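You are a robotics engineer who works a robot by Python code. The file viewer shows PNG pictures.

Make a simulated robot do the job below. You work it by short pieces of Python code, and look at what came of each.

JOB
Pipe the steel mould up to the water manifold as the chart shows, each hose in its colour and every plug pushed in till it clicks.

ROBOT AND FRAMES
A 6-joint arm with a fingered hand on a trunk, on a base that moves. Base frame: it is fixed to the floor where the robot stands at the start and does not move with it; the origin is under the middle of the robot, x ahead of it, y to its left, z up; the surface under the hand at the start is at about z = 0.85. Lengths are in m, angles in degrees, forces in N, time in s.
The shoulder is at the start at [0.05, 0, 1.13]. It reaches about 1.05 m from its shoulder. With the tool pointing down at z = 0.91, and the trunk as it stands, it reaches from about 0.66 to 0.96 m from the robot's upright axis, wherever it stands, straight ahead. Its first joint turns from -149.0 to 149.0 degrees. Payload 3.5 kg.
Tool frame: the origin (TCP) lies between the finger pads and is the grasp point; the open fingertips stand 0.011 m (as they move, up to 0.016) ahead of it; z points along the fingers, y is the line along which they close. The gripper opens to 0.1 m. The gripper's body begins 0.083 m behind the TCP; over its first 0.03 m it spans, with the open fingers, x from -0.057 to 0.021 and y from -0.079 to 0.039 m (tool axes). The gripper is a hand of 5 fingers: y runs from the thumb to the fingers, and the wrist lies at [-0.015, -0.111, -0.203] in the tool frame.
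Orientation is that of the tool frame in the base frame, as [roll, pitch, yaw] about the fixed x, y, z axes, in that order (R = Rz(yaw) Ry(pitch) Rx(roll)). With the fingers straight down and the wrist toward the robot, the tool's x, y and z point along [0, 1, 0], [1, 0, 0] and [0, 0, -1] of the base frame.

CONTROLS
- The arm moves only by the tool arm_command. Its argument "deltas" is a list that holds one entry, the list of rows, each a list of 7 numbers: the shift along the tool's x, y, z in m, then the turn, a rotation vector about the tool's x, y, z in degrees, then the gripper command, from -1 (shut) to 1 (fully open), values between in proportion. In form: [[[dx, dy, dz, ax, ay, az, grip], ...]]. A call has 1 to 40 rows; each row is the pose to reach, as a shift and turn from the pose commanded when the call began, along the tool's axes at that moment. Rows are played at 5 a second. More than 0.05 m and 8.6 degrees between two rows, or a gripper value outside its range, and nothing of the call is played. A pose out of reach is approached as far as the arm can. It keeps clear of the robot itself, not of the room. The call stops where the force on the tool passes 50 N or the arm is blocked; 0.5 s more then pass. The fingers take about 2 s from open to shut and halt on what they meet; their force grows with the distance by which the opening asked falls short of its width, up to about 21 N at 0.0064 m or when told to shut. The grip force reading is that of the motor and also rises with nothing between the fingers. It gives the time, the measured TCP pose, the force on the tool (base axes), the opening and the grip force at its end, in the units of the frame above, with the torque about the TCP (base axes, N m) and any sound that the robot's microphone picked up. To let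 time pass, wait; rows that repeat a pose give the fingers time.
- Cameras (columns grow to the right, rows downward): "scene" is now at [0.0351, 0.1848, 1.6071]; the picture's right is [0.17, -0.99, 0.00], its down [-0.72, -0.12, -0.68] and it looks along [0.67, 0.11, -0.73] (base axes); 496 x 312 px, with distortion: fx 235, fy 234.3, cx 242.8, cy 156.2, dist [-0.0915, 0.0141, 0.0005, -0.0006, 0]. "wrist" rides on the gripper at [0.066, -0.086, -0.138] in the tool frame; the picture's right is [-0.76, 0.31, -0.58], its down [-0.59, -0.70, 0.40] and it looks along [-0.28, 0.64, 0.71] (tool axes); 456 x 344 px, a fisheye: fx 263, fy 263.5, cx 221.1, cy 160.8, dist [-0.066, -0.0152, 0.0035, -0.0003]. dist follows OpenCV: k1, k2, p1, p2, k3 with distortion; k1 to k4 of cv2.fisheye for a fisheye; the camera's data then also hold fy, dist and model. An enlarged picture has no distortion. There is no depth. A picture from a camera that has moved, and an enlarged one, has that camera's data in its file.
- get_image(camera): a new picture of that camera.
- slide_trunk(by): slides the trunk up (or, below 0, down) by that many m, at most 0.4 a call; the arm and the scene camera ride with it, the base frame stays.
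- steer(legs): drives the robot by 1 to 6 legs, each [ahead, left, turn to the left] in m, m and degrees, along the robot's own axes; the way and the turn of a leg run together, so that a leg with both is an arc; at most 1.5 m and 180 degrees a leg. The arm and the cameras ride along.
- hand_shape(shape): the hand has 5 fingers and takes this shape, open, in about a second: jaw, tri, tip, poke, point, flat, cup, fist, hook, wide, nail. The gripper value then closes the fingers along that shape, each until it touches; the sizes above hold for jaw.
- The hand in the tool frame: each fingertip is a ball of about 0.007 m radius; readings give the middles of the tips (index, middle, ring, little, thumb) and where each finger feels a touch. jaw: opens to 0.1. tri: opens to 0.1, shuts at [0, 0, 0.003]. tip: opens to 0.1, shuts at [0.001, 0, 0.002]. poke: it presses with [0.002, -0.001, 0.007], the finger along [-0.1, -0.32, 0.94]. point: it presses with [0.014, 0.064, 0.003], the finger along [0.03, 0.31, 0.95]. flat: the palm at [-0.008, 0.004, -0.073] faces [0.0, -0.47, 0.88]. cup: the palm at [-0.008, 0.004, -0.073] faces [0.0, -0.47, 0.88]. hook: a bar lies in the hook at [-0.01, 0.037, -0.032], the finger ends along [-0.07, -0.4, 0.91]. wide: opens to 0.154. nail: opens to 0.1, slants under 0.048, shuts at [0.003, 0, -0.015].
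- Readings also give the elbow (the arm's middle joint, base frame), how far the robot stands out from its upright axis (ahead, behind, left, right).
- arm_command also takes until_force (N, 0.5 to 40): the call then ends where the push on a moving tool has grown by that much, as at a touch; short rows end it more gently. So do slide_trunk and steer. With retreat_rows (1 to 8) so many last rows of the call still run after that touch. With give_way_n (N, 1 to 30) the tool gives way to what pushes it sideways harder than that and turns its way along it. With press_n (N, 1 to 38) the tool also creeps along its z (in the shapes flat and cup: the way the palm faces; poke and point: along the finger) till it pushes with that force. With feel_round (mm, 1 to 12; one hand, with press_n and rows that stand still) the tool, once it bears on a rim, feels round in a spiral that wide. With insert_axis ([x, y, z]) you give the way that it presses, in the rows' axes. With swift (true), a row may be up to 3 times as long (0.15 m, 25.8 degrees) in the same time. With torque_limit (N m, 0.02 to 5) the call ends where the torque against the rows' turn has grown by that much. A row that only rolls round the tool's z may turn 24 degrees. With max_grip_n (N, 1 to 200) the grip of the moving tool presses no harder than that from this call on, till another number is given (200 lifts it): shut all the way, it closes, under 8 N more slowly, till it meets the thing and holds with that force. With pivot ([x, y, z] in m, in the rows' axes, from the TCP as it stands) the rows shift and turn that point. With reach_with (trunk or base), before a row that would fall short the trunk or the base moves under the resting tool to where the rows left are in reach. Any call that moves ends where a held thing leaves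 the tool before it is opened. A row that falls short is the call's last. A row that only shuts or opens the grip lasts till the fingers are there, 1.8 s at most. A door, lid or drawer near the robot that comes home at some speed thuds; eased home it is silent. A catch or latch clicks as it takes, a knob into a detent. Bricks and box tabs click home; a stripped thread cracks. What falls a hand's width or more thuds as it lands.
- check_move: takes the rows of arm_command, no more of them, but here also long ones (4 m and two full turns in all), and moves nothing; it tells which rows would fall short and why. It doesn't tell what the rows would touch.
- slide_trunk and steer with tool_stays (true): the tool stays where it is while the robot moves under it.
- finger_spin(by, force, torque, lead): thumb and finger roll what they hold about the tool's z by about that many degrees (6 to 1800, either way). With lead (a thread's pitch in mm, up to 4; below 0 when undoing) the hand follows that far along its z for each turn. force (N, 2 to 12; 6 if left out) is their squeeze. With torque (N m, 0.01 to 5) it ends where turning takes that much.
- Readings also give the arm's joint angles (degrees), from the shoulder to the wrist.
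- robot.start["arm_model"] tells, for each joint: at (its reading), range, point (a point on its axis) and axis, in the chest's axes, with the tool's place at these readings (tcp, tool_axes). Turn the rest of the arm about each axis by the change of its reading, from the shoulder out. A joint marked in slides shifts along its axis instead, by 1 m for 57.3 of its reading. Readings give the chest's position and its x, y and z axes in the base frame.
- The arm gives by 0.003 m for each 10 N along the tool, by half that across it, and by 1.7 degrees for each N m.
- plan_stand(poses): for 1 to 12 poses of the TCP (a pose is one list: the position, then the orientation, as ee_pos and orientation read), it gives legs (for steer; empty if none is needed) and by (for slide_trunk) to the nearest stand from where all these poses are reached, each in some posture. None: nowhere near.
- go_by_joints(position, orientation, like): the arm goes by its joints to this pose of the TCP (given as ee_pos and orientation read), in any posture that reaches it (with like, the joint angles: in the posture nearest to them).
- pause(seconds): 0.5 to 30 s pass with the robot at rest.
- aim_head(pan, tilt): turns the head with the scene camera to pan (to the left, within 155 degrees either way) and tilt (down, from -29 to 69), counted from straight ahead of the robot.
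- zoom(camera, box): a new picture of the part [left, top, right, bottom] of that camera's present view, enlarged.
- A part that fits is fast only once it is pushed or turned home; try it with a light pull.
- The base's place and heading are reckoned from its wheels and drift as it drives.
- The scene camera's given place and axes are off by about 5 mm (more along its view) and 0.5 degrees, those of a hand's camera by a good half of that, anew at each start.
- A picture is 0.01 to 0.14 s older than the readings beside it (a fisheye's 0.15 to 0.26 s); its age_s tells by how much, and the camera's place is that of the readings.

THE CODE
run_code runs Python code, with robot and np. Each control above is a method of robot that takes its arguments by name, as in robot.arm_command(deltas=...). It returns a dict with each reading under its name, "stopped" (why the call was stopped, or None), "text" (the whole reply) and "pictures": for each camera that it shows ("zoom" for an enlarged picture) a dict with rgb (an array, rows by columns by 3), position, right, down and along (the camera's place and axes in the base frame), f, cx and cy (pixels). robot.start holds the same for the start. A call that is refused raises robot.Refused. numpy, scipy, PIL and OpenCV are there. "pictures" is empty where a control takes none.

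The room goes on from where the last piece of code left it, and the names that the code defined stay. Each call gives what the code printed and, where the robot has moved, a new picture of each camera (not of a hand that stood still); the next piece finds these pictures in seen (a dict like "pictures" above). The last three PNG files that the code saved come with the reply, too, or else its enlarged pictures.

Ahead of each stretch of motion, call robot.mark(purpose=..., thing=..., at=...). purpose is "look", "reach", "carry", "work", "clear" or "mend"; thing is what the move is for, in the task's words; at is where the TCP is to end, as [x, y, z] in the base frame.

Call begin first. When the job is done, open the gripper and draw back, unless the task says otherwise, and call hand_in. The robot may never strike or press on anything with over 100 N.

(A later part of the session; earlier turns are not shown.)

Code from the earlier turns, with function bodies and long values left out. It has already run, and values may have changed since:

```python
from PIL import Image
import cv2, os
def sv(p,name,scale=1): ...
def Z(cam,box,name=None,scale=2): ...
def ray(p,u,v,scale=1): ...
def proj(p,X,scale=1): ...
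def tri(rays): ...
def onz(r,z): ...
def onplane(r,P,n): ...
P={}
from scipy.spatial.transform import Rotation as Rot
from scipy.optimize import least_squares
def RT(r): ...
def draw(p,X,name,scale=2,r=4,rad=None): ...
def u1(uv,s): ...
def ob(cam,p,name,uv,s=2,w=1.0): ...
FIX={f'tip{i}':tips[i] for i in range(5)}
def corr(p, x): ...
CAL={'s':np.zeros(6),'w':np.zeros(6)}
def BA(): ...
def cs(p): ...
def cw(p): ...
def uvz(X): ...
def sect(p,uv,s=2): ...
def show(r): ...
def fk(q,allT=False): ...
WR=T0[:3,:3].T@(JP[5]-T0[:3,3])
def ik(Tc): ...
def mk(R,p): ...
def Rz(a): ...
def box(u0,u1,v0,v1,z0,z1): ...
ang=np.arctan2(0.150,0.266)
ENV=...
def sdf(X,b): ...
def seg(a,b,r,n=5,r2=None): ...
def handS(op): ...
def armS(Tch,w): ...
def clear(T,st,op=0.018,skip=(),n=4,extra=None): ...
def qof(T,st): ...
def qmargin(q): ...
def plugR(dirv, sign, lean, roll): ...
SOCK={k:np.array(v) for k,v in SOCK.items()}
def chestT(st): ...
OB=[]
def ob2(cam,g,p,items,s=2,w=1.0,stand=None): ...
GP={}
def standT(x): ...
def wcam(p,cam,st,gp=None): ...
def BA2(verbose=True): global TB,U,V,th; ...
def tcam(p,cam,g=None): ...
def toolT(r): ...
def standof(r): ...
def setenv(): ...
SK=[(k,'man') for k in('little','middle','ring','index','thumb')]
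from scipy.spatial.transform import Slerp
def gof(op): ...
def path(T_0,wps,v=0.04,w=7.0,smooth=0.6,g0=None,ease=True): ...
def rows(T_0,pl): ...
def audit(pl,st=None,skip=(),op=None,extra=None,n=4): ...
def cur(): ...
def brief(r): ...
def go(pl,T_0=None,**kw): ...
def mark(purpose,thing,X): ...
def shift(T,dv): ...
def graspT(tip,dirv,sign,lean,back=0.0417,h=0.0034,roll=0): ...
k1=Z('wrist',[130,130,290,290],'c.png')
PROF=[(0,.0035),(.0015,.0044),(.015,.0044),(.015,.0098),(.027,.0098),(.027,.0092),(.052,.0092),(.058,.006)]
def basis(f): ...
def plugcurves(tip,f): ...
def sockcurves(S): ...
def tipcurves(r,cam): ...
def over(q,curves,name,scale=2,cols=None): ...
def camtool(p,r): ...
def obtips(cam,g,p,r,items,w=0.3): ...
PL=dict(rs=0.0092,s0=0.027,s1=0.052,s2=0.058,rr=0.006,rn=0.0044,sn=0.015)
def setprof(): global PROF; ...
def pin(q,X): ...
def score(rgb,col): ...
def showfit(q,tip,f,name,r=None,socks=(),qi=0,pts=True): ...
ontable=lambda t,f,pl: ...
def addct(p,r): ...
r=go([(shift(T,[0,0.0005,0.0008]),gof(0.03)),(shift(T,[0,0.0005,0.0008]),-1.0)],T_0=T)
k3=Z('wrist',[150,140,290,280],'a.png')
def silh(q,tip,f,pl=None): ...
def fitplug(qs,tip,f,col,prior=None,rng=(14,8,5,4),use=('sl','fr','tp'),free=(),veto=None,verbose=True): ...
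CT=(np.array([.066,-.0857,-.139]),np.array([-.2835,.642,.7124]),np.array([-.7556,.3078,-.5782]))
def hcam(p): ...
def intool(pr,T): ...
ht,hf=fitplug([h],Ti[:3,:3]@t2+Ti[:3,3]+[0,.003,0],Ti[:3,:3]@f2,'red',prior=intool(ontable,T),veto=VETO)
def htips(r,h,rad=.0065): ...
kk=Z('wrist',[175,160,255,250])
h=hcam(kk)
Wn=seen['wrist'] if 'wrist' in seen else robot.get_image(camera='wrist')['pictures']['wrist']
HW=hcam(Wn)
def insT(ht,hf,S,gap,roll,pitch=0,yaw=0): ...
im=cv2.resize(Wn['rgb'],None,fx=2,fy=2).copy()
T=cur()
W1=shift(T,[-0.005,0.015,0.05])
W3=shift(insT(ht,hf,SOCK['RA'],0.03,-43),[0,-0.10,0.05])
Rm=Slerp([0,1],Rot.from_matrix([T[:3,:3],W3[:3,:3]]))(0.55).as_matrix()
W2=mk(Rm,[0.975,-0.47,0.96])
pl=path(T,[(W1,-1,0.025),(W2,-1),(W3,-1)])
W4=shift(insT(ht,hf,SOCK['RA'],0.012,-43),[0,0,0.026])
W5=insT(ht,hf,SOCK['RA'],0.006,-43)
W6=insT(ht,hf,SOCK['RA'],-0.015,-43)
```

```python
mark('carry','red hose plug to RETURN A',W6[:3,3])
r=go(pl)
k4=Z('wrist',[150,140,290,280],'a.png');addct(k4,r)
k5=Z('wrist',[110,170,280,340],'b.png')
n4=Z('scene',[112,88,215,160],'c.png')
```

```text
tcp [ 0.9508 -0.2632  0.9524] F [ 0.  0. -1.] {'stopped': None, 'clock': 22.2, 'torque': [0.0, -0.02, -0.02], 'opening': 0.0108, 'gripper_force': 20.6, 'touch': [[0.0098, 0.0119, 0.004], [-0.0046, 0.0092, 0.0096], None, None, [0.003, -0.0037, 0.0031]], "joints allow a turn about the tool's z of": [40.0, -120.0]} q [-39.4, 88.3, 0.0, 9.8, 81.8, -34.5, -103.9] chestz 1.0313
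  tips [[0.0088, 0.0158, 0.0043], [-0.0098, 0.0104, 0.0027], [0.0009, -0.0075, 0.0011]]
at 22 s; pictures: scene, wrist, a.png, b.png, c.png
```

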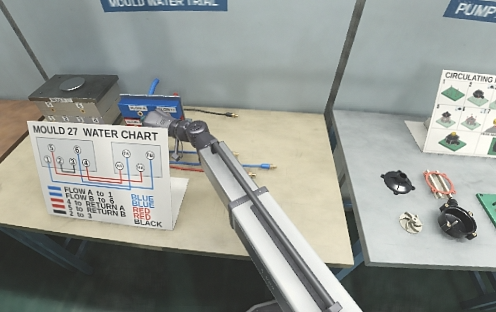

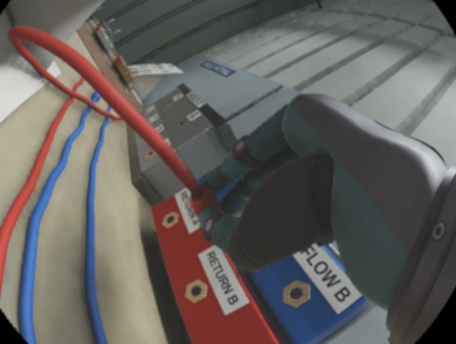

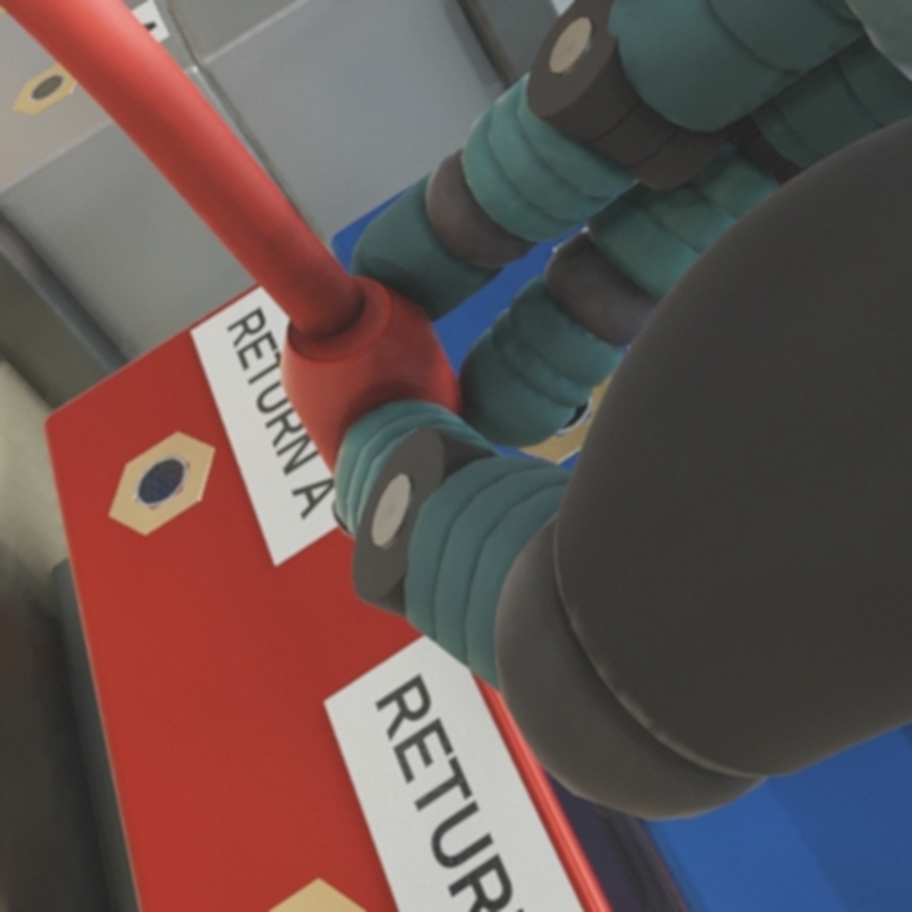

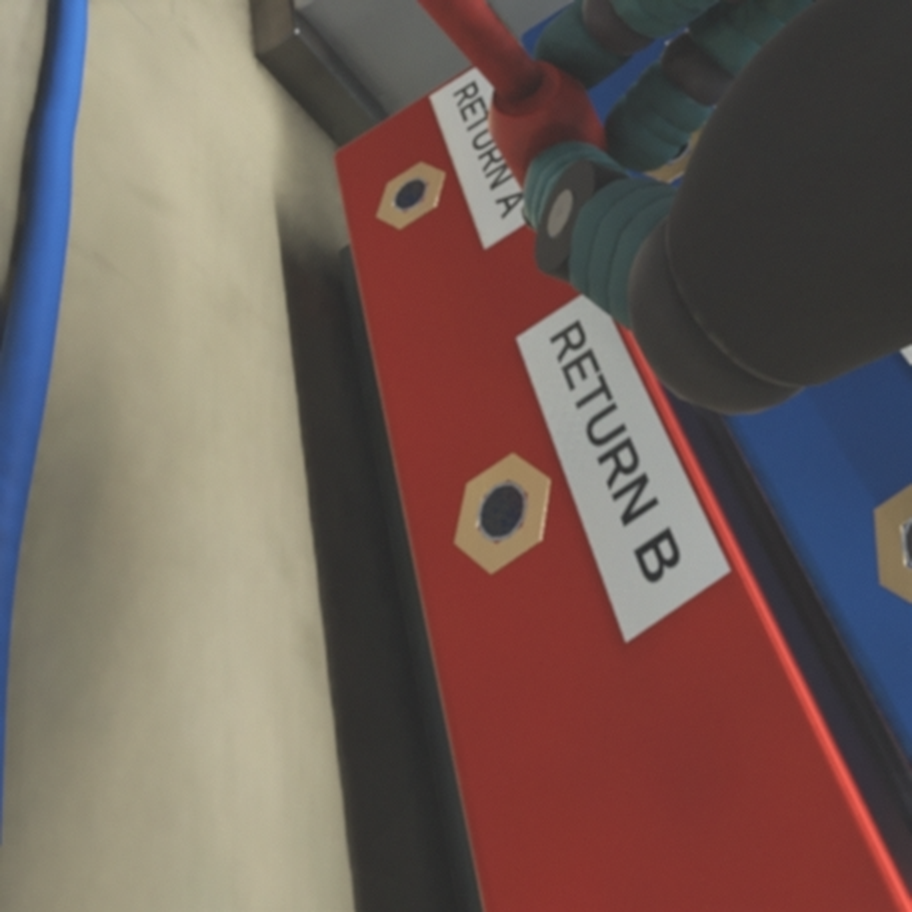

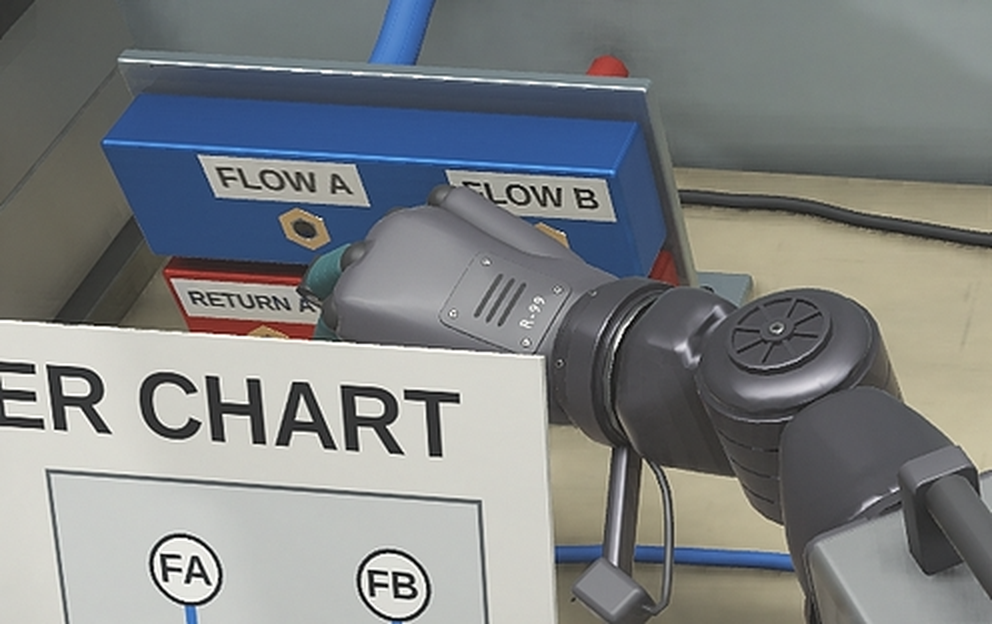

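```python
kk=Z('wrist',[175,160,255,250]);h=hcam(kk);sv(kk,'b.png',2)
X=[]
for i in(0,1,4):
    c_=np.array(r['touch'][i]);t_=np.array(r['fingertips'][i]);n_=(c_-t_)/np.linalg.norm(c_-t_);X.append(c_+n_*.008);print(i,np.linalg.norm(c_-t_),n_,X[-1])
over(h,htips(r,h)+plugcurves(ht,hf),'a.png')
Z('wrist',[0,0,200,200],'c.png');
```

```text
0 0.004037325847637271 [ 0.2477 -0.966  -0.0743] [0.0118 0.0042 0.0034]
1 0.008722958213817144 [ 0.5961 -0.1376  0.791 ] [0.0002 0.0081 0.0159]
4 0.004780167361086848 [0.4393 0.795  0.4184] [0.0065 0.0027 0.0064]
at 22 s; pictures: b.png, a.png, c.png
```

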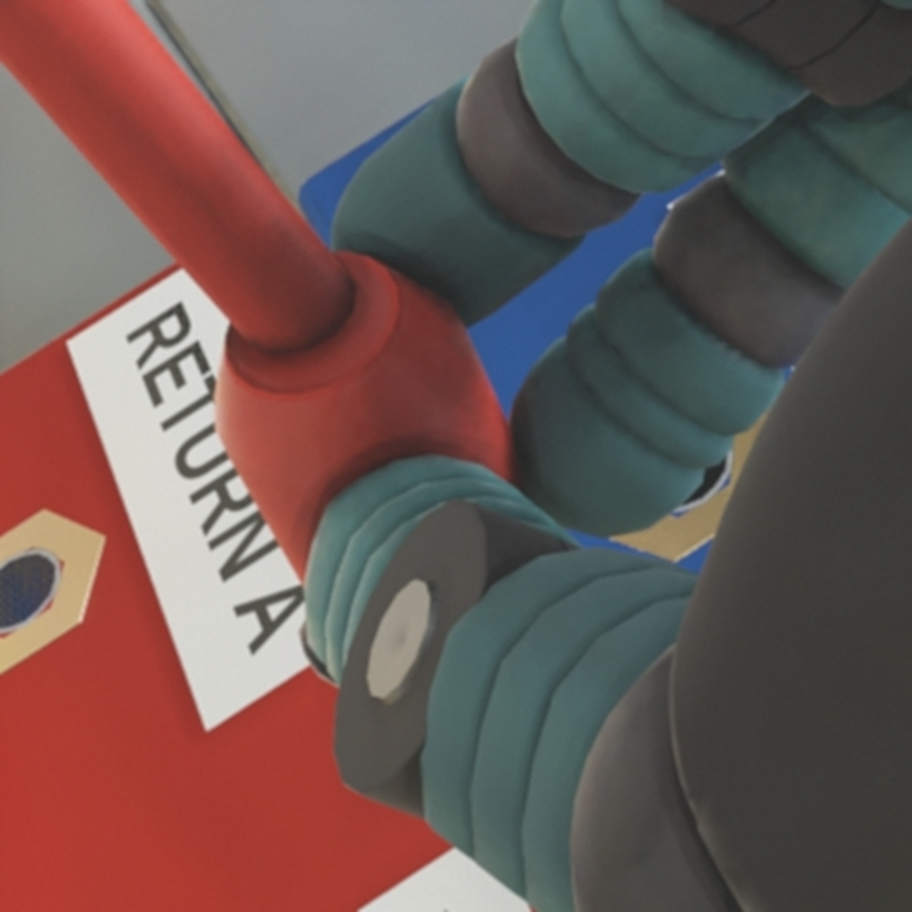

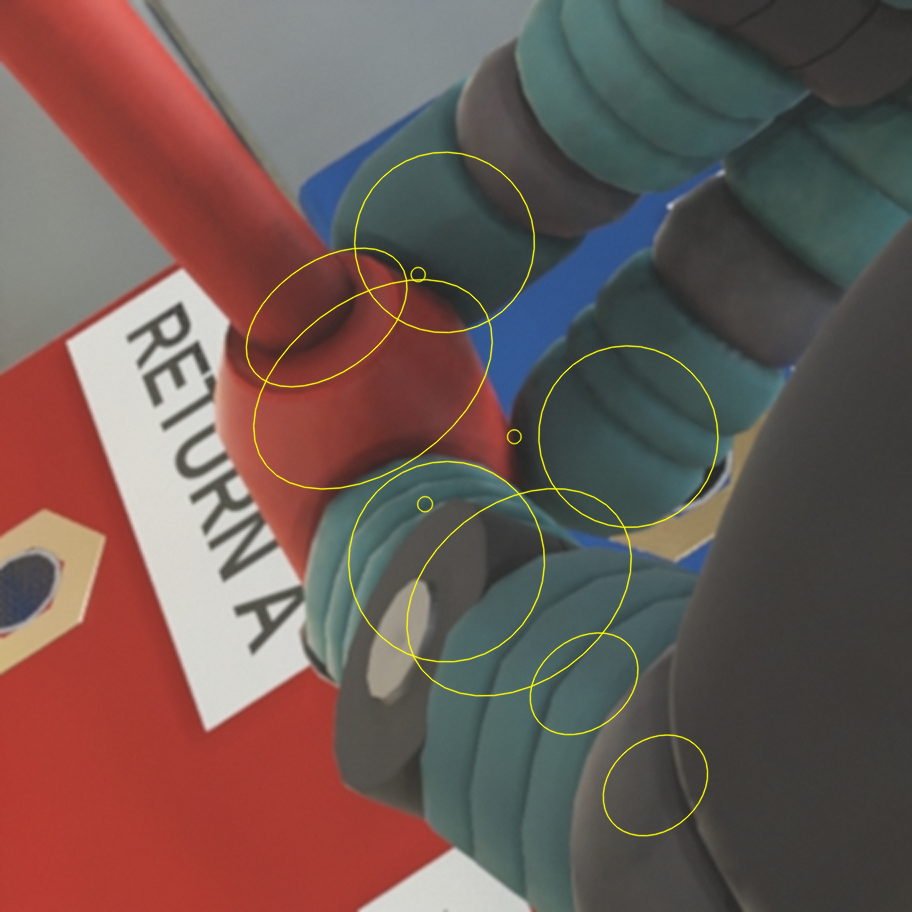

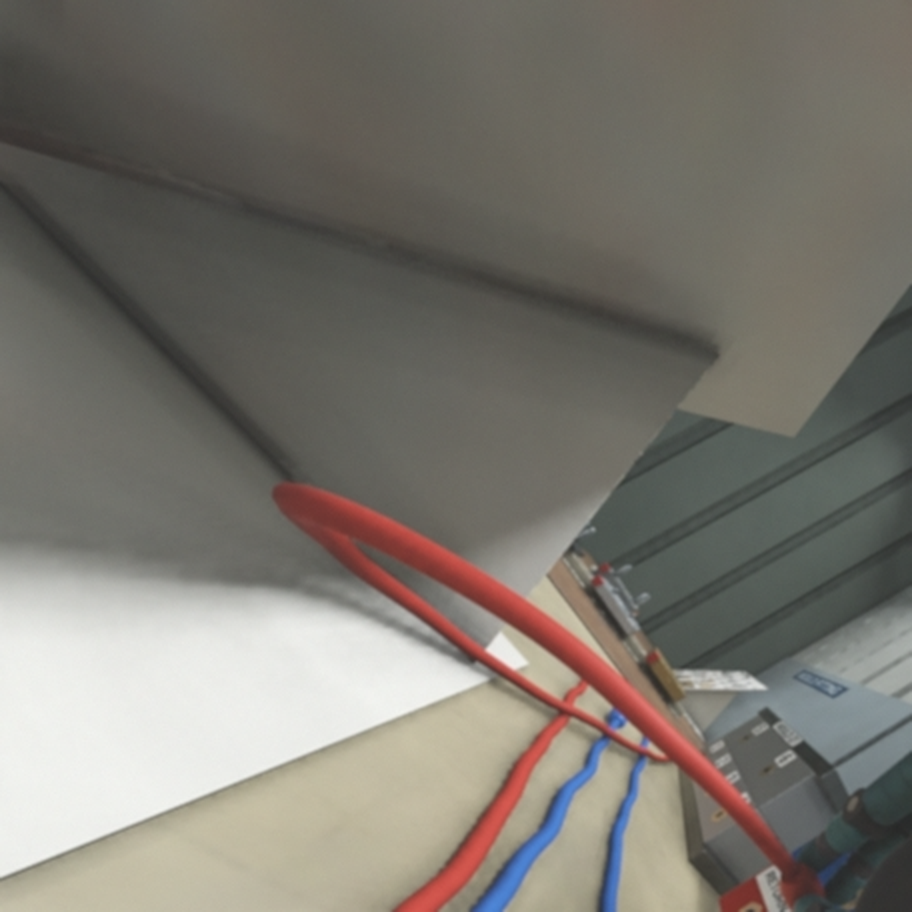

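```python
def circ(tip,f,s,rr,n=90):
    f,a,b=basis(f);t=np.linspace(0,2*np.pi,n,endpoint=False);return tip-f*s+rr*(np.outer(np.cos(t),a)+np.outer(np.sin(t),b))
def sd_poly(poly,pt): return cv2.pointPolygonTest((poly*10).astype(np.float32),(float(pt[0]*10),float(pt[1]*10)),True)/10
def manfit(items,tip,f,prior=None,sig=0.8):
    """items: list of (cam, kind, [(u,v) at scale 2]); kinds: rear, front, hull, nose, tipc"""
    tip0=np.array(tip,float);f0,a,b=basis(f)
    def unp(x):
        ff=f0+a*x[3]+b*x[4];ff/=np.linalg.norm(ff);return tip0-f0*.045+x[:3]+ff*.045,ff
    def res(x):
        t,f=unp(x);o=[]
        for q,kind,pp in items:
            if kind=='rear': poly=pin(q,circ(t,f,PL['s2'],PL['rr']))
            elif kind=='front': poly=pin(q,circ(t,f,PL['s0'],PL['rs']))
            elif kind=='hull': poly=cv2.convexHull(np.vstack([pin(q,circ(t,f,s,rr)) for s,rr in PROF[3:]]).astype(np.float32))[:,0]
            elif kind=='nose': poly=cv2.convexHull(np.vstack([pin(q,circ(t,f,s,rr)) for s,rr in PROF[:3]]).astype(np.float32))[:,0]
            elif kind=='tipc':
                o+=list((pin(q,t)[0]-u1(pp[0],2))/sig);continue
            o+=[sd_poly(poly,u1(p,2))/sig for p in pp]
        return np.r_[o,x[:3]/.02,x[3:5]/.7,prior(t,f,PL) if prior else []]
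    def jac(x):
        hh=np.array([1e-4]*3+[4e-3]*2);return np.stack([(res(x+np.eye(5)[i]*hh[i])-res(x-np.eye(5)[i]*hh[i]))/2/hh[i] for i in range(5)],1)
    s=least_squares(res,np.zeros(5),jac=jac,x_scale=[.001]*3+[.03]*2)
    print('res',s.fun.round(1),'sd',np.sqrt(np.diag(np.linalg.inv(s.jac.T@s.jac))));return unp(s.x)
f_=np.array([-.65,.1,.75]);f_/=np.linalg.norm(f_)
ht2,hf2=manfit([(h,'rear',[(228,340),(225,355),(240,380),(290,392),(340,378),(380,345),(398,300),(385,265),(350,252)]),(h,'hull',[(217,405),(222,440),(260,510),(300,578),(420,285),(460,315),(490,390),(508,435)])],np.array([.006,0,.006])+f_*.044,f_)
print(ht2,hf2,ht2-hf2*.0427,np.degrees(np.arccos(hf2@hf)))
for i in(0,1,4):
    X=np.array(r['fingertips'][i]);print(i,'s',(ht2-X)@hf2,'dist',np.linalg.norm(np.cross(X-ht2,hf2)))
over(h,plugcurves(ht2,hf2),'a.png')
Z('wrist',[0,0,150,150],'b.png');
```

```text
res [ 1.6 -1.5 -2.2  0.1  0.6  0.6 -0.5 -1.6  0.7  0.1  0.4  0.   0.7 -0.3 -1.7  0.7  1.7  0.1 -0.  -0.   0.2 -0.3] sd [0.0002 0.0004 0.0006 0.0114 0.009 ]
[-0.0279 -0.0002  0.0322] [-0.7985  0.0054  0.6019] [ 0.0062 -0.0004  0.0065] 10.430606785474792
0 s 0.0459885440357008 dist 0.016247391259169314
1 s 0.03212787312177485 dist 0.016636282426022764
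4 s 0.04173178691745909 dist 0.010323293991696632
at 22 s; pictures: a.png, b.png
```

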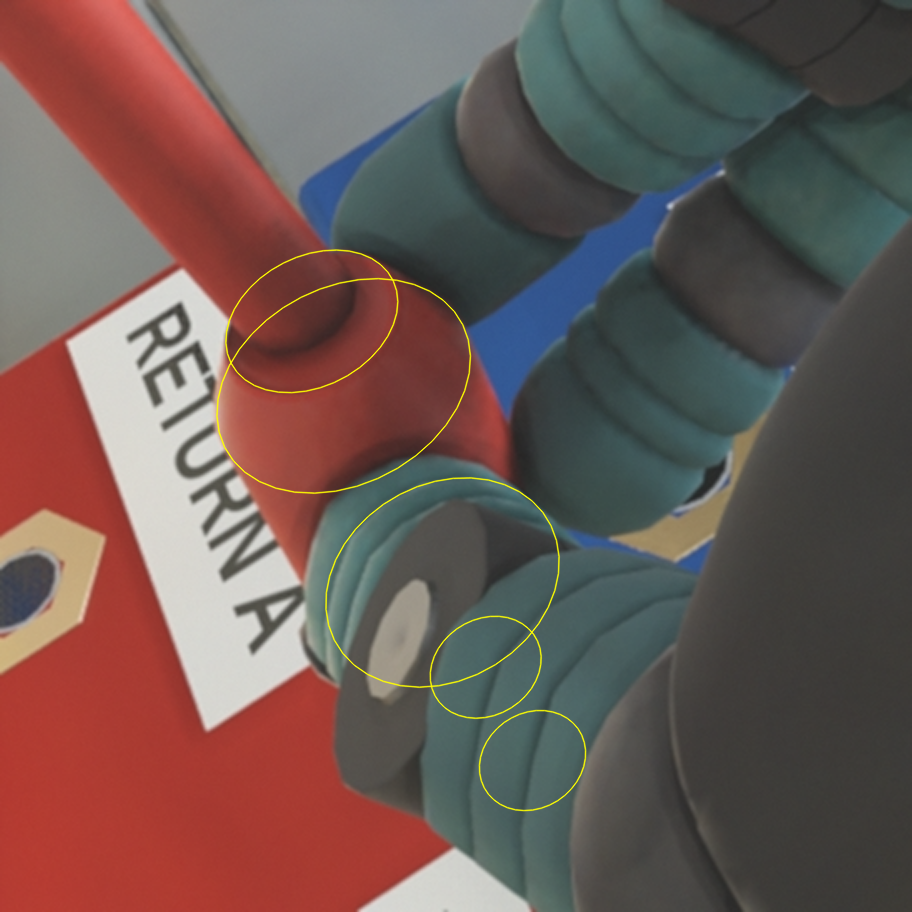

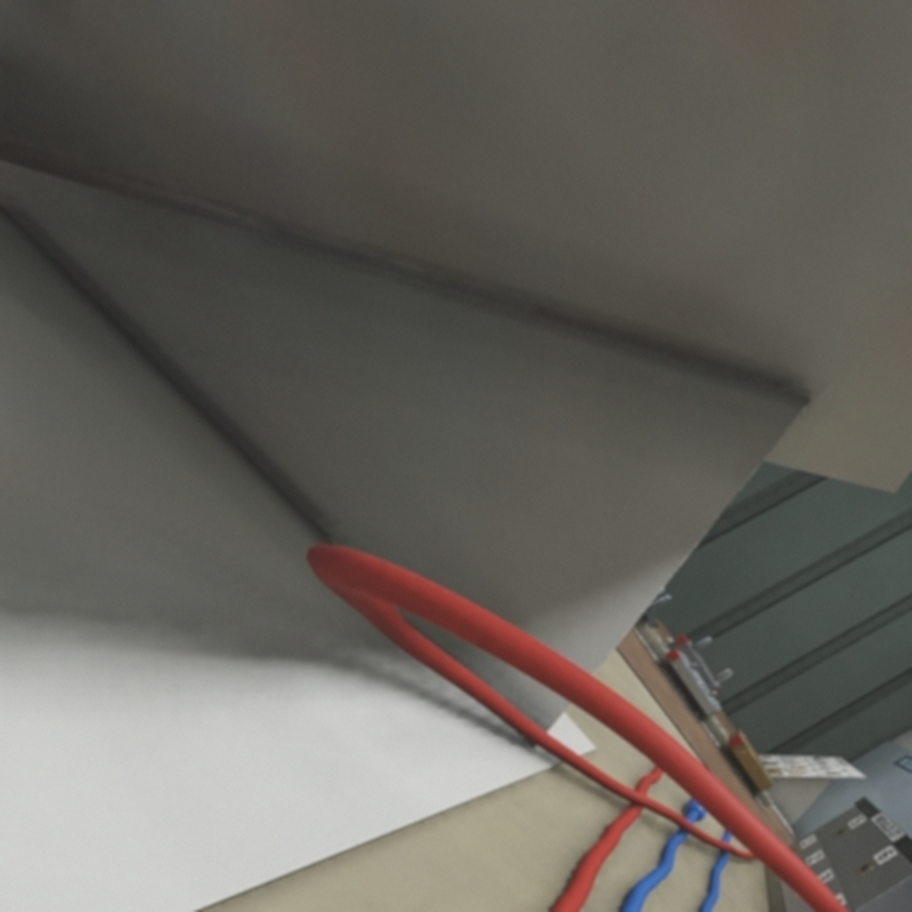

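```python
kb=Z('wrist',[0,0,150,150]);k6=Z('wrist',[240,230,350,340],'a.png')
qb=tcam(kb,'w');nb=np.array([np.cos(ang),0,-np.sin(ang)])
print('prop top',onplane(ray(qb,808,400,2),[.707,0,.984],nb),onplane(ray(qb,5,162,2),[.707,0,.984],nb),'corner',onplane(ray(qb,895,490,2),[.707,0,.984],nb))
for uv in[(545,740),(330,535),(5,205),(594,747),(200,908)]: print(uv,onz(ray(qb,*uv,2),0.854))
ob2('w',4,k4,{'RA':(161,482),'4':(47,90),'blueTL':(335,240)},w=.6)
ob2('w',4,k5,{'RA':(410,194),'RB':(501,511)})
```

```text
prop top [ 0.7478 -0.0968  1.0563] [ 0.6394 -0.1019  0.8641] corner [ 0.7786 -0.0262  1.111 ]
(545, 740) [ 0.8056 -0.0774  0.854 ]
(330, 535) [ 0.7193 -0.0948  0.854 ]
(5, 205) [ 0.6415 -0.0972  0.854 ]
(594, 747) [ 0.8158 -0.0148  0.854 ]
(200, 908) [ 0.8202 -0.2778  0.854 ]
at 22 s; pictures: a.png
```

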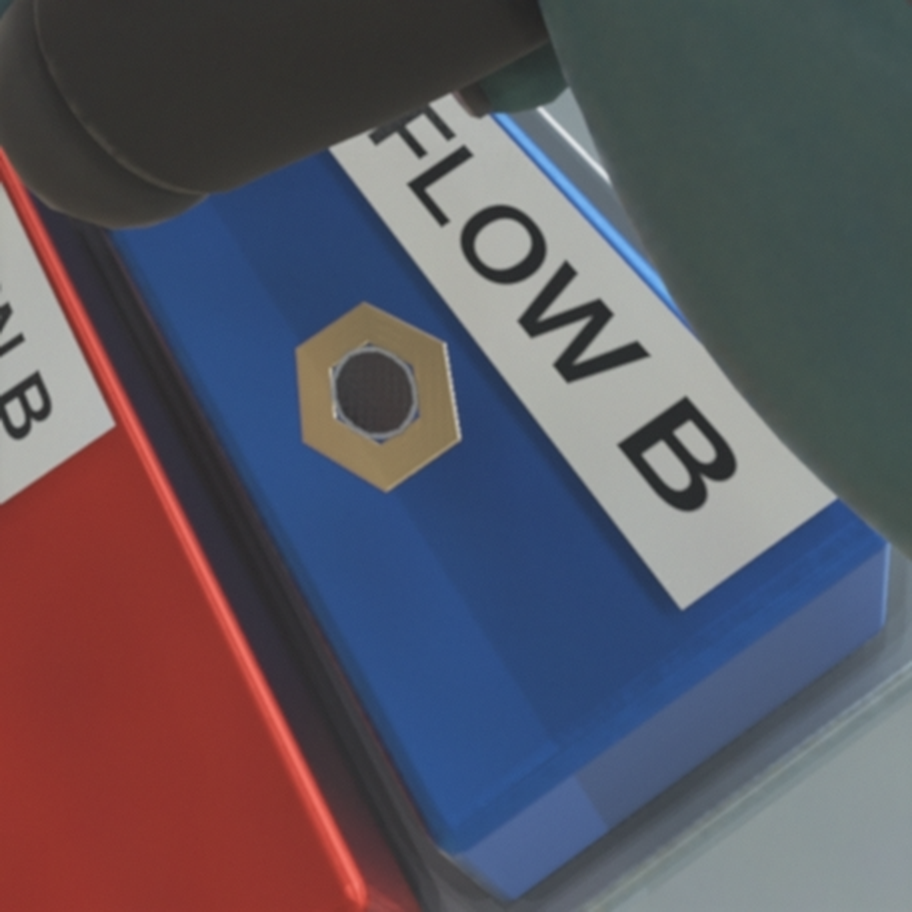

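```python
ob2('w',4,k6,{'FB':(375,391)})
# fingertips: tie them to the fixed camera pose, without the reading noise of that moment
OB[:]=[o for o in OB if not(o[2]=='wt2')]
hk=hcam(k1);CALW=CAL['w'].copy();hk0=corr(hk,np.zeros(6))
def rawh(p):
    s_=CAL['w'].copy();CAL['w']=np.zeros(6);q=hcam(p);CAL['w']=s_;return q
for i,X,uv in((0,[0.0092,0.0268,0.0045],(505,225)),(1,[-0.0086,0.0267,0.0043],(594,295))):
    FIX[f'ht{i}']=np.array(X);ob2('w','t2',rawh(k1),{f'ht{i}':uv},w=0.15,stand=0)
names=BA2()
print({k:SOCK[k] for k in('RA','RB','FA','FB','4')})
ga=np.arctan2(0.062,0.202)
for i,vv in enumerate((-0.095,-0.336)):
    ENV[f'prop{i}']=(Rot.from_rotvec([0,-ga,0]).as_matrix(),np.array([0.779-0.03*np.cos(ga),vv,0.955-0.03*np.sin(ga)]),np.array([.03,.004,.106]))
h=hcam(kk)
ht2,hf2=manfit([(h,'rear',[(228,340),(225,355),(240,380),(290,392),(340,378),(380,345),(398,300),(385,265),(350,252)]),(h,'hull',[(217,405),(222,440),(260,510),(300,578),(420,285),(460,315),(490,390),(508,435)])],ht2,hf2)
print(ht2,hf2,ht2-hf2*.0427)
for rl in(-43,-46):
    W4=shift(insT(ht2,hf2,SOCK['RA'],0.012,rl),[0,0,0.026]);W5=insT(ht2,hf2,SOCK['RA'],0.006,rl);W6=insT(ht2,hf2,SOCK['RA'],-0.015,rl)
    audit(path(cur(),[(W4,-1),(W5,-1),(W6,-1)],v=.02),n=7)
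```

```text
cost 340.1 353 scene [-0.5293 -0.2965 -0.1836] [-0.0016 -0.0012  0.0191] wrist [-0.0371 -0.2117 -0.2653] [-0.0018  0.002   0.0054] stand [ 0.0025 -0.0169  0.0055] th 4.325270093574021
big [('w4', '4', array([-0.7,  2.1])), ('w4', 'blueTL', array([ 98. , -57.3]))]
{'RA': array([ 1.021 , -0.1682,  0.8946]), 'RB': array([ 1.0211, -0.2689,  0.8943]), 'FA': array([ 1.0213, -0.2088,  0.9641]), 'FB': array([ 1.0211, -0.3196,  0.9643]), '4': array([1.0208, 0.0019, 0.8945])}
res [ 1.6 -1.5 -2.2  0.1  0.6  0.6 -0.5 -1.6  0.7  0.1  0.4  0.   0.7 -0.3 -1.7  0.7  1.7 -0.1  0.1  0.1 -0.  -0. ] sd [0.0002 0.0004 0.0006 0.0102 0.0093]
[-0.0292  0.0028  0.0342] [-0.7999  0.0077  0.6001] [0.005  0.0025 0.0086]
10 rows; clear [(0.01, 4, ('cam', 'prop1')), (0.0121, 9, ('little', 'man')), (0.0126, 9, ('middle', 'man')), (0.0135, 6, ('boom', 'chart')), (0.0178, 9, ('cam', 'table')), (0.0189, 9, ('ring', 'man')), (0.0195, 7, ('cam', 'foot'))]
 qmin [ -47.   84.    0.   10.   82.  -33. -126.] qmax [ -40.   88.    0.   14.   98.  -18. -104.] maxstep [2. 1. 0. 1. 4. 3. 4.]
10 rows; clear [(0.0085, 4, ('cam', 'prop1')), (0.0111, 9, ('cam', 'table')), (0.0121, 9, ('little', 'man')), (0.0126, 9, ('middle', 'man')), (0.0132, 7, ('cam', 'foot')), (0.0181, 6, ('boom', 'chart')), (0.0189, 9, ('ring', 'man'))]
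 qmin [ -47.   83.    0.   10.   82.  -33. -134.] qmax [ -40.   88.    0.   14.  108.  -19. -105.] maxstep [1. 1. 0. 1. 6. 3. 6.]
at 22 s; pictures: none, as the robot has not moved
```

```python
OB[:]=[o for o in OB if not(o[2]=='w4' and o[4]=='blueTL')]
names=BA2()
print({k:SOCK[k] for k in('RA','RB','FA','FB','4')}, uvz(P['chartTR']),uvz(P['redRrear']))
h=hcam(kk)
REAR=[(228,340),(225,355),(240,380),(290,392),(340,378),(380,345),(398,300),(385,265),(350,252)];HULL=[(217,405),(222,440),(260,510),(300,578),(420,285),(460,315),(490,390),(508,435)]
ht2,hf2=manfit([(h,'rear',REAR),(h,'hull',HULL)],ht2,hf2)
print(ht2,hf2,ht2-hf2*.0427)
for k in('RA','RB','FB'): print(k,np.linalg.inv(cur())@np.r_[SOCK[k],1])
print(GP['w4'],GP['w3'])
```

```text
cost 28.4 351 scene [-0.524  -0.3422 -0.2275] [-0.0009 -0.001   0.0192] wrist [-0.0215 -0.3367 -0.2862] [-0.0013  0.0022  0.0059] stand [ 0.0032 -0.0138  0.0044] th 4.337553996035047
big []
{'RA': array([ 1.0207, -0.1677,  0.8948]), 'RB': array([ 1.0206, -0.2681,  0.8946]), 'FA': array([ 1.0207, -0.208 ,  0.9646]), 'FB': array([ 1.0207, -0.3182,  0.9644]), '4': array([1.0205, 0.0023, 0.8948])} [ 0.78   -0.4319  1.1146] [ 1.0448 -0.6767  0.8612]
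res [ 1.6 -1.5 -2.2  0.1  0.6  0.6 -0.5 -1.6  0.7  0.1  0.4 -0.   0.7 -0.3 -1.7  0.7  1.7 -0.   0.   0.  -0.   0. ] sd [0.0002 0.0004 0.0006 0.0102 0.0093]
[-0.0295  0.003   0.0346] [-0.799   0.0083  0.6013] [0.0046 0.0027 0.0089]
RA [-0.012   0.0318  0.129   1.    ]
RB [-0.0422 -0.0415  0.0674  1.    ]
FB [-0.0809 -0.0303 -0.0085  1.    ]
[-0.0004 -0.0004 -0.0007  0.0002 -0.0002  0.0001] [-0.0004 -0.0004 -0.0001 -0.0005  0.0006 -0.0002]
at 22 s; pictures: none, as the robot has not moved
```

```python
def setenv():
    f0=np.mean([SOCK[k][0] for k in SOCK])+0.001;v4=SOCK['4'][1];vr=SOCK['RA'][1];cL=uvz(P['chartTL']);cR=uvz(P['chartTR']);cu=(cL[0]+cR[0])/2;cv_=(cL[1]+cR[1])/2;hw=(cL[1]-cR[1])/2
    ENV.update({'mould':box(f0+.001,1.2,v4-.05,v4+.26,.846,1.028),'man':box(f0,1.065,vr-.189,vr+.039,.878,1.006),'plate':box(1.063,1.078,vr-.194,vr+.044,.846,1.02),
      'chart':(Rot.from_rotvec([0,ang,0]).as_matrix(),np.array([cu-.074,cv_,.983]),np.array([.003,hw+.001,.1535])),'foot':box(cu-.15,cu+.042,cR[1],cL[1],.846,.854)})
    for i,vv in enumerate((cv_+.121,cv_-.121)):
        ENV[f'prop{i}']=(Rot.from_rotvec([0,-ga,0]).as_matrix(),np.array([cu+.001-0.03*np.cos(ga),vv,0.955-0.03*np.sin(ga)]),np.array([.03,.004,.106]))
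setenv()
rl=-43
W4=shift(insT(ht2,hf2,SOCK['RA'],0.008,rl),[0,0,0.025]);W5=insT(ht2,hf2,SOCK['RA'],0.005,rl);W6=insT(ht2,hf2,SOCK['RA'],-0.015,rl)
Wm=mk(Slerp([0,1],Rot.from_matrix([cur()[:3,:3],W4[:3,:3]]))(0.3).as_matrix(),W4[:3,3]+[-.004,-.04,.012])
pl=path(cur(),[(Wm,-1),(W4,-1)],v=.025);audit(pl,n=6)
audit(path(W4,[(W5,-1),(W6,-1)],v=.01),n=7)
for T,g in pl: print(T[:3,3],T[:3,:3]@CT[0]+T[:3,3],T[:3,:3]@ht2+T[:3,3])
```

```text
6 rows; clear [(0.0035, 5, ('boom', 'chart')), (0.0157, 3, ('cam', 'prop1')), (0.0254, 5, ('wrist', 'prop1')), (0.0306, 5, ('boom', 'prop1')), (0.0341, 2, ('little', 'man')), (0.0366, 5, ('middle', 'man'))]
 qmin [ -47.   85.    0.   10.   82.  -33. -120.] qmax [ -40.   88.    0.   13.   93.  -18. -104.] maxstep [2. 1. 0. 1. 4. 5. 6.]
7 rows; clear [(0.0043, 0, ('boom', 'chart')), (0.0132, 6, ('little', 'man')), (0.0136, 6, ('middle', 'man')), (0.016, 3, ('cam', 'foot')), (0.0177, 4, ('cam', 'table')), (0.0199, 6, ('ring', 'man')), (0.0225, 2, ('wrist', 'prop1'))]
 qmin [ -47.   83.    0.   13.   94.  -19. -126.] qmax [ -46.   85.    0.   14.   99.  -18. -121.] maxstep [0. 1. 0. 0. 2. 0. 2.]
[ 0.9534 -0.2609  0.9507] [ 0.8321 -0.3883  0.9593] [ 0.9953 -0.2466  0.9405]
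[ 0.9575 -0.2442  0.9456] [ 0.8344 -0.37    0.9528] [ 0.9998 -0.2304  0.9359]
[ 0.9627 -0.2219  0.9388] [ 0.837  -0.3451  0.944 ] [ 1.0055 -0.2089  0.9299]
[ 0.966  -0.1992  0.932 ] [ 0.835  -0.3169  0.9326] [ 1.0095 -0.1881  0.9246]
[ 0.9677 -0.1821  0.9269] [ 0.8322 -0.2945  0.9229] [ 1.0119 -0.1728  0.921 ]
[ 0.9683 -0.1764  0.9252] [ 0.8313 -0.2869  0.9197] [ 1.0127 -0.1677  0.9198]
at 22 s; pictures: none, as the robot has not moved
```

```python
st=standof(r)
for rl in(-41,-43,-45,-47):
    for gap in(0.005,-0.015):
        T=insT(ht2,hf2,SOCK['RA'],gap,rl);print(rl,gap,clear(T,st,n=4,skip=SK),qof(T,st).round(0))
rl=-44.5
W5=insT(ht2,hf2,SOCK['RA'],0.005,rl)
Wm=mk(Slerp([0,1],Rot.from_matrix([cur()[:3,:3],W5[:3,:3]]))(0.35).as_matrix(),W5[:3,3]+[-.003,-.035,.012])
pl=path(cur(),[(Wm,-1),(W5,-1)],v=.02);audit(pl,n=6)
for T,g in pl: print(T[:3,3],T[:3,:3]@CT[0]+T[:3,3],T[:3,:3]@ht2+T[:3,3])
```

```text
-41 0.005 [(0.0095, 'boom', 'chart'), (0.019, 'cam', 'foot'), (0.0222, 'cam', 'table'), (0.0225, 'wrist', 'prop1')] [ -47.   84.    0.   13.   92.  -18. -121.]
-41 -0.015 [(0.0188, 'boom', 'chart'), (0.0222, 'cam', 'table'), (0.0254, 'cam', 'foot'), (0.0307, 'thumb', 'table')] [ -46.   84.    0.   14.   91.  -19. -120.]
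-43 0.005 [(0.012, 'boom', 'chart'), (0.0145, 'cam', 'foot'), (0.0177, 'cam', 'table'), (0.0212, 'wrist', 'prop1')] [ -47.   83.    0.   13.   99.  -18. -127.]
-43 -0.015 [(0.0177, 'cam', 'table'), (0.0215, 'boom', 'chart'), (0.0216, 'cam', 'foot'), (0.03, 'thumb', 'table')] [ -46.   84.    0.   14.   98.  -19. -126.]
-45 0.005 [(0.0101, 'cam', 'foot'), (0.0133, 'cam', 'table'), (0.0148, 'boom', 'chart'), (0.0199, 'wrist', 'prop1')] [ -47.   83.    0.   13.  106.  -19. -132.]
-45 -0.015 [(0.0133, 'cam', 'table'), (0.0179, 'cam', 'foot'), (0.0243, 'boom', 'chart'), (0.0294, 'thumb', 'table')] [ -46.   83.    0.   14.  105.  -20. -131.]
-47 0.005 [(0.0057, 'cam', 'foot'), (0.0088, 'cam', 'table'), (0.0177, 'boom', 'chart'), (0.0185, 'wrist', 'prop1')] [ -47.   82.    0.   13.  112.  -20. -138.]
-47 -0.015 [(0.0088, 'cam', 'table'), (0.0144, 'cam', 'foot'), (0.0271, 'boom', 'chart'), (0.0272, 'wrist', 'table')] [ -46.   82.    0.   14.  111.  -21. -136.]
8 rows; clear [(0.0112, 7, ('cam', 'foot')), (0.0131, 4, ('cam', 'prop1')), (0.0141, 7, ('boom', 'chart')), (0.0144, 7, ('cam', 'table')), (0.0202, 7, ('wrist', 'prop1')), (0.0292, 7, ('thumb', 'table'))]
 qmin [ -47.   83.    0.   10.   82.  -34. -131.] qmax [ -40.   88.    0.   13.  104.  -19. -104.] maxstep [2. 1. 0. 1. 6. 4. 7.]
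[ 0.953  -0.263   0.9498] [ 0.8319 -0.3906  0.9585] [ 0.995  -0.2486  0.9396]
[ 0.9562 -0.2525  0.9421] [ 0.8338 -0.379   0.9496] [ 0.9983 -0.2384  0.9322]
[ 0.9603 -0.2385  0.9318] [ 0.8364 -0.3635  0.9378] [ 1.0027 -0.2249  0.9224]
[ 0.9644 -0.2244  0.9215] [ 0.8389 -0.3479  0.926 ] [ 1.0071 -0.2114  0.9126]
[ 0.9679 -0.2097  0.9124] [ 0.8398 -0.3306  0.9143] [ 1.0109 -0.1975  0.9042]
[ 0.9698 -0.1934  0.9058] [ 0.8374 -0.3095  0.903 ] [ 1.0136 -0.1827  0.899 ]
[ 0.9709 -0.1807  0.9014] [ 0.835  -0.2926  0.8944] [ 1.0152 -0.1714  0.8958]
[ 0.9713 -0.1765  0.8999] [ 0.8343 -0.2869  0.8916] [ 1.0157 -0.1677  0.8948]
at 22 s; pictures: none, as the robot has not moved
```

```python
r=go(pl)
kk2=Z('wrist',[175,160,255,250]);h=hcam(kk2);addct(kk2,r)
q=tcam(kk2,'w');T=cur()
over(h,plugcurves(ht2,hf2)+[(c_-T[:3,3])@T[:3,:3] for c_ in sockcurves(SOCK['RA'])],'a.png')
k7=Z('wrist',[170,200,320,344],'b.png')
n5=Z('scene',[112,98,215,170],'c.png')
```

```text
tcp [ 0.9683 -0.1985  0.9049] F [ 0.4 -0.1 -0.4] {'stopped': 'stopped in row 8: the held thing left the tool; the commanded pose is now the measured one', 'clock': 24.0, 'torque': [0.02, 0.01, -0.04], 'opening': 0.0001, 'gripper_force': 0.0, "joints allow a turn about the tool's z of": [20.0, -130.0], 'stopped in row 8': 'the held thing left the tool; the commanded pose is now the measured one'} q [-44.8, 83.7, 0.0, 12.4, 95.3, -23.6, -120.7] chestz 1.0323
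  tips [[0.0098, 0.012, 0.0038], [-0.0088, 0.0064, 0.0049], [0.0, -0.0051, 0.0022]]
at 24 s; pictures: scene, wrist, a.png, b.png, c.png
```

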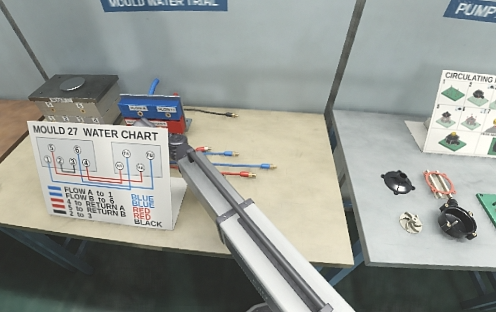

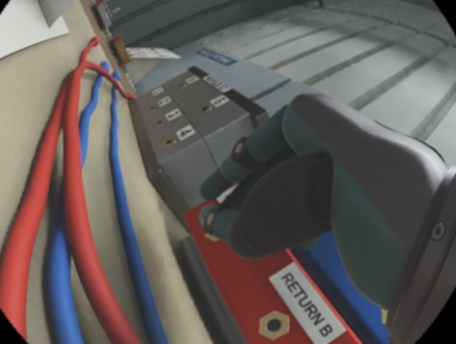

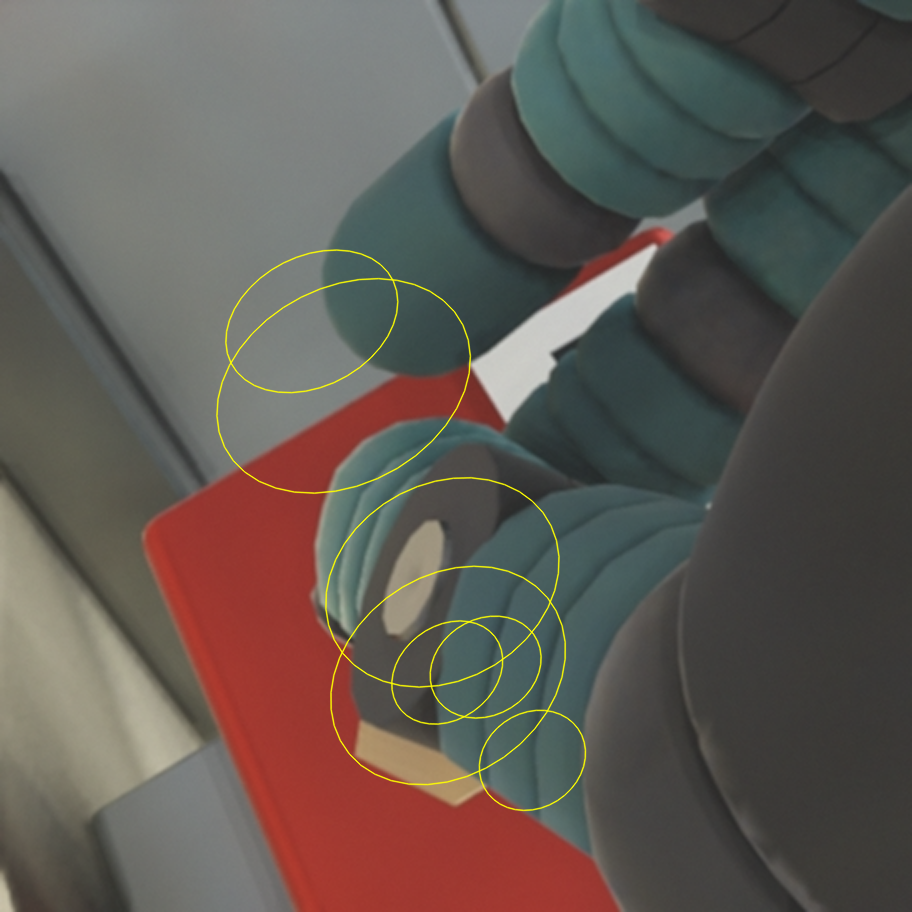

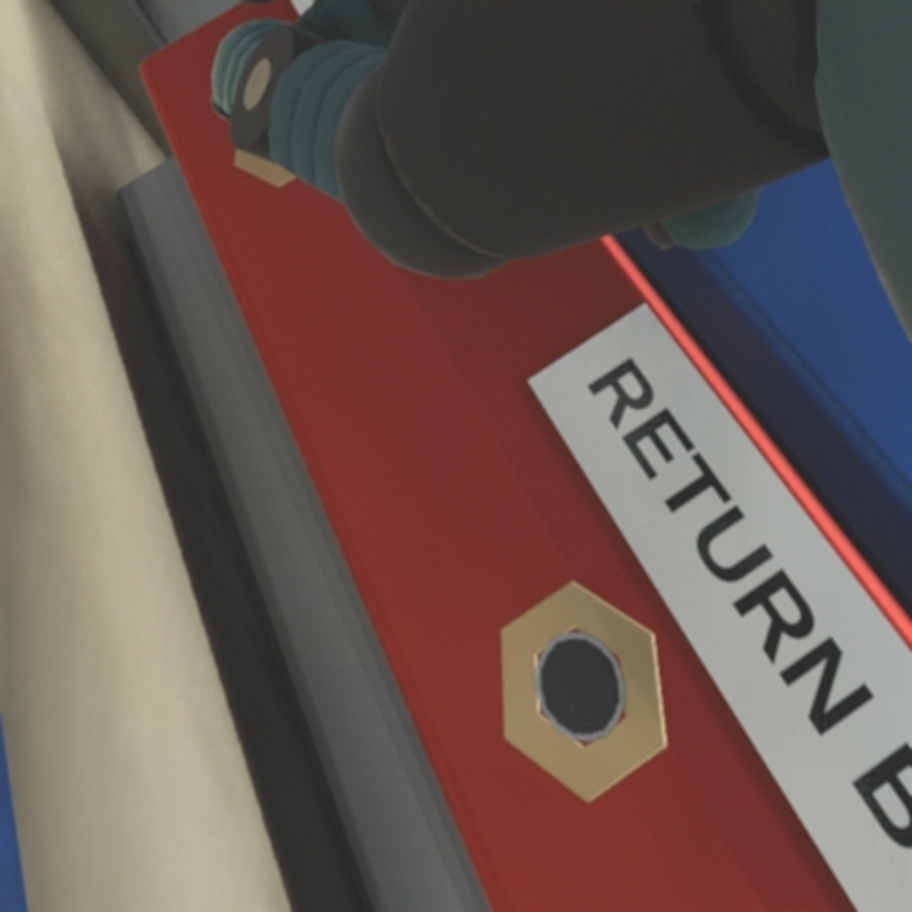

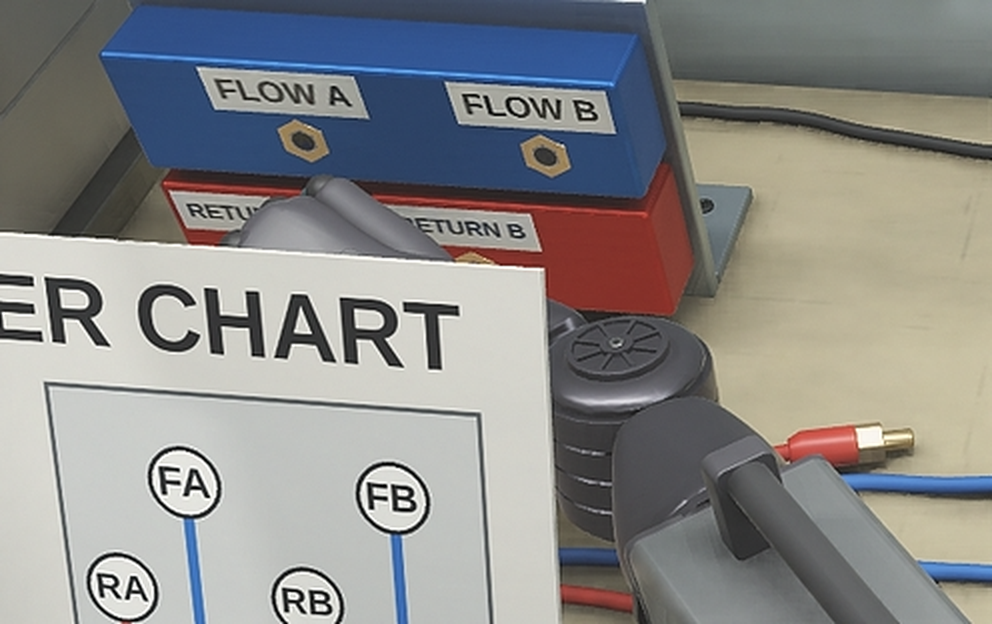

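```python
def warp(src,dst):
    s=dst['f']/src['f'];M=np.array([[s,0,dst['cx']-s*src['cx']],[0,s,dst['cy']-s*src['cy']]]);return cv2.warpAffine(src['rgb'],M,dst['rgb'].shape[1::-1],flags=cv2.INTER_CUBIC)
A=warp(k4,kk);B=kk['rgb'];C=warp(k3,kk)
Image.fromarray(np.vstack([np.hstack([A,B]),np.hstack([np.clip(128+3*(A.astype(int)-B),0,255).astype(np.uint8),C])])).save('a.png')
print(k4['age_s'],kk['age_s'],k4['position'],kk['position'])
zz=robot.zoom(camera='wrist',box=[0,0,200,200]);print({k:v for k,v in zz.items() if k!='pictures'})
sv(zz['pictures']['zoom'],'b.png',2)
print(sorted(os.listdir('.')))
```

```text
0.204 0.204 [ 0.8555 -0.3207  0.9604] [ 0.8555 -0.3207  0.9604]
{'stopped': None, 'text': '0.73 times; it has an f, cx and cy of its own', '0.73 times; it has an f, cx and cy of its own': ''}
['.link', '.mark', '.new', '.shown', 'a.png', 'b.png', 'c.png', 'now.json', 'pics', 'printed.txt']
at 24 s; pictures: a.png, b.png
```

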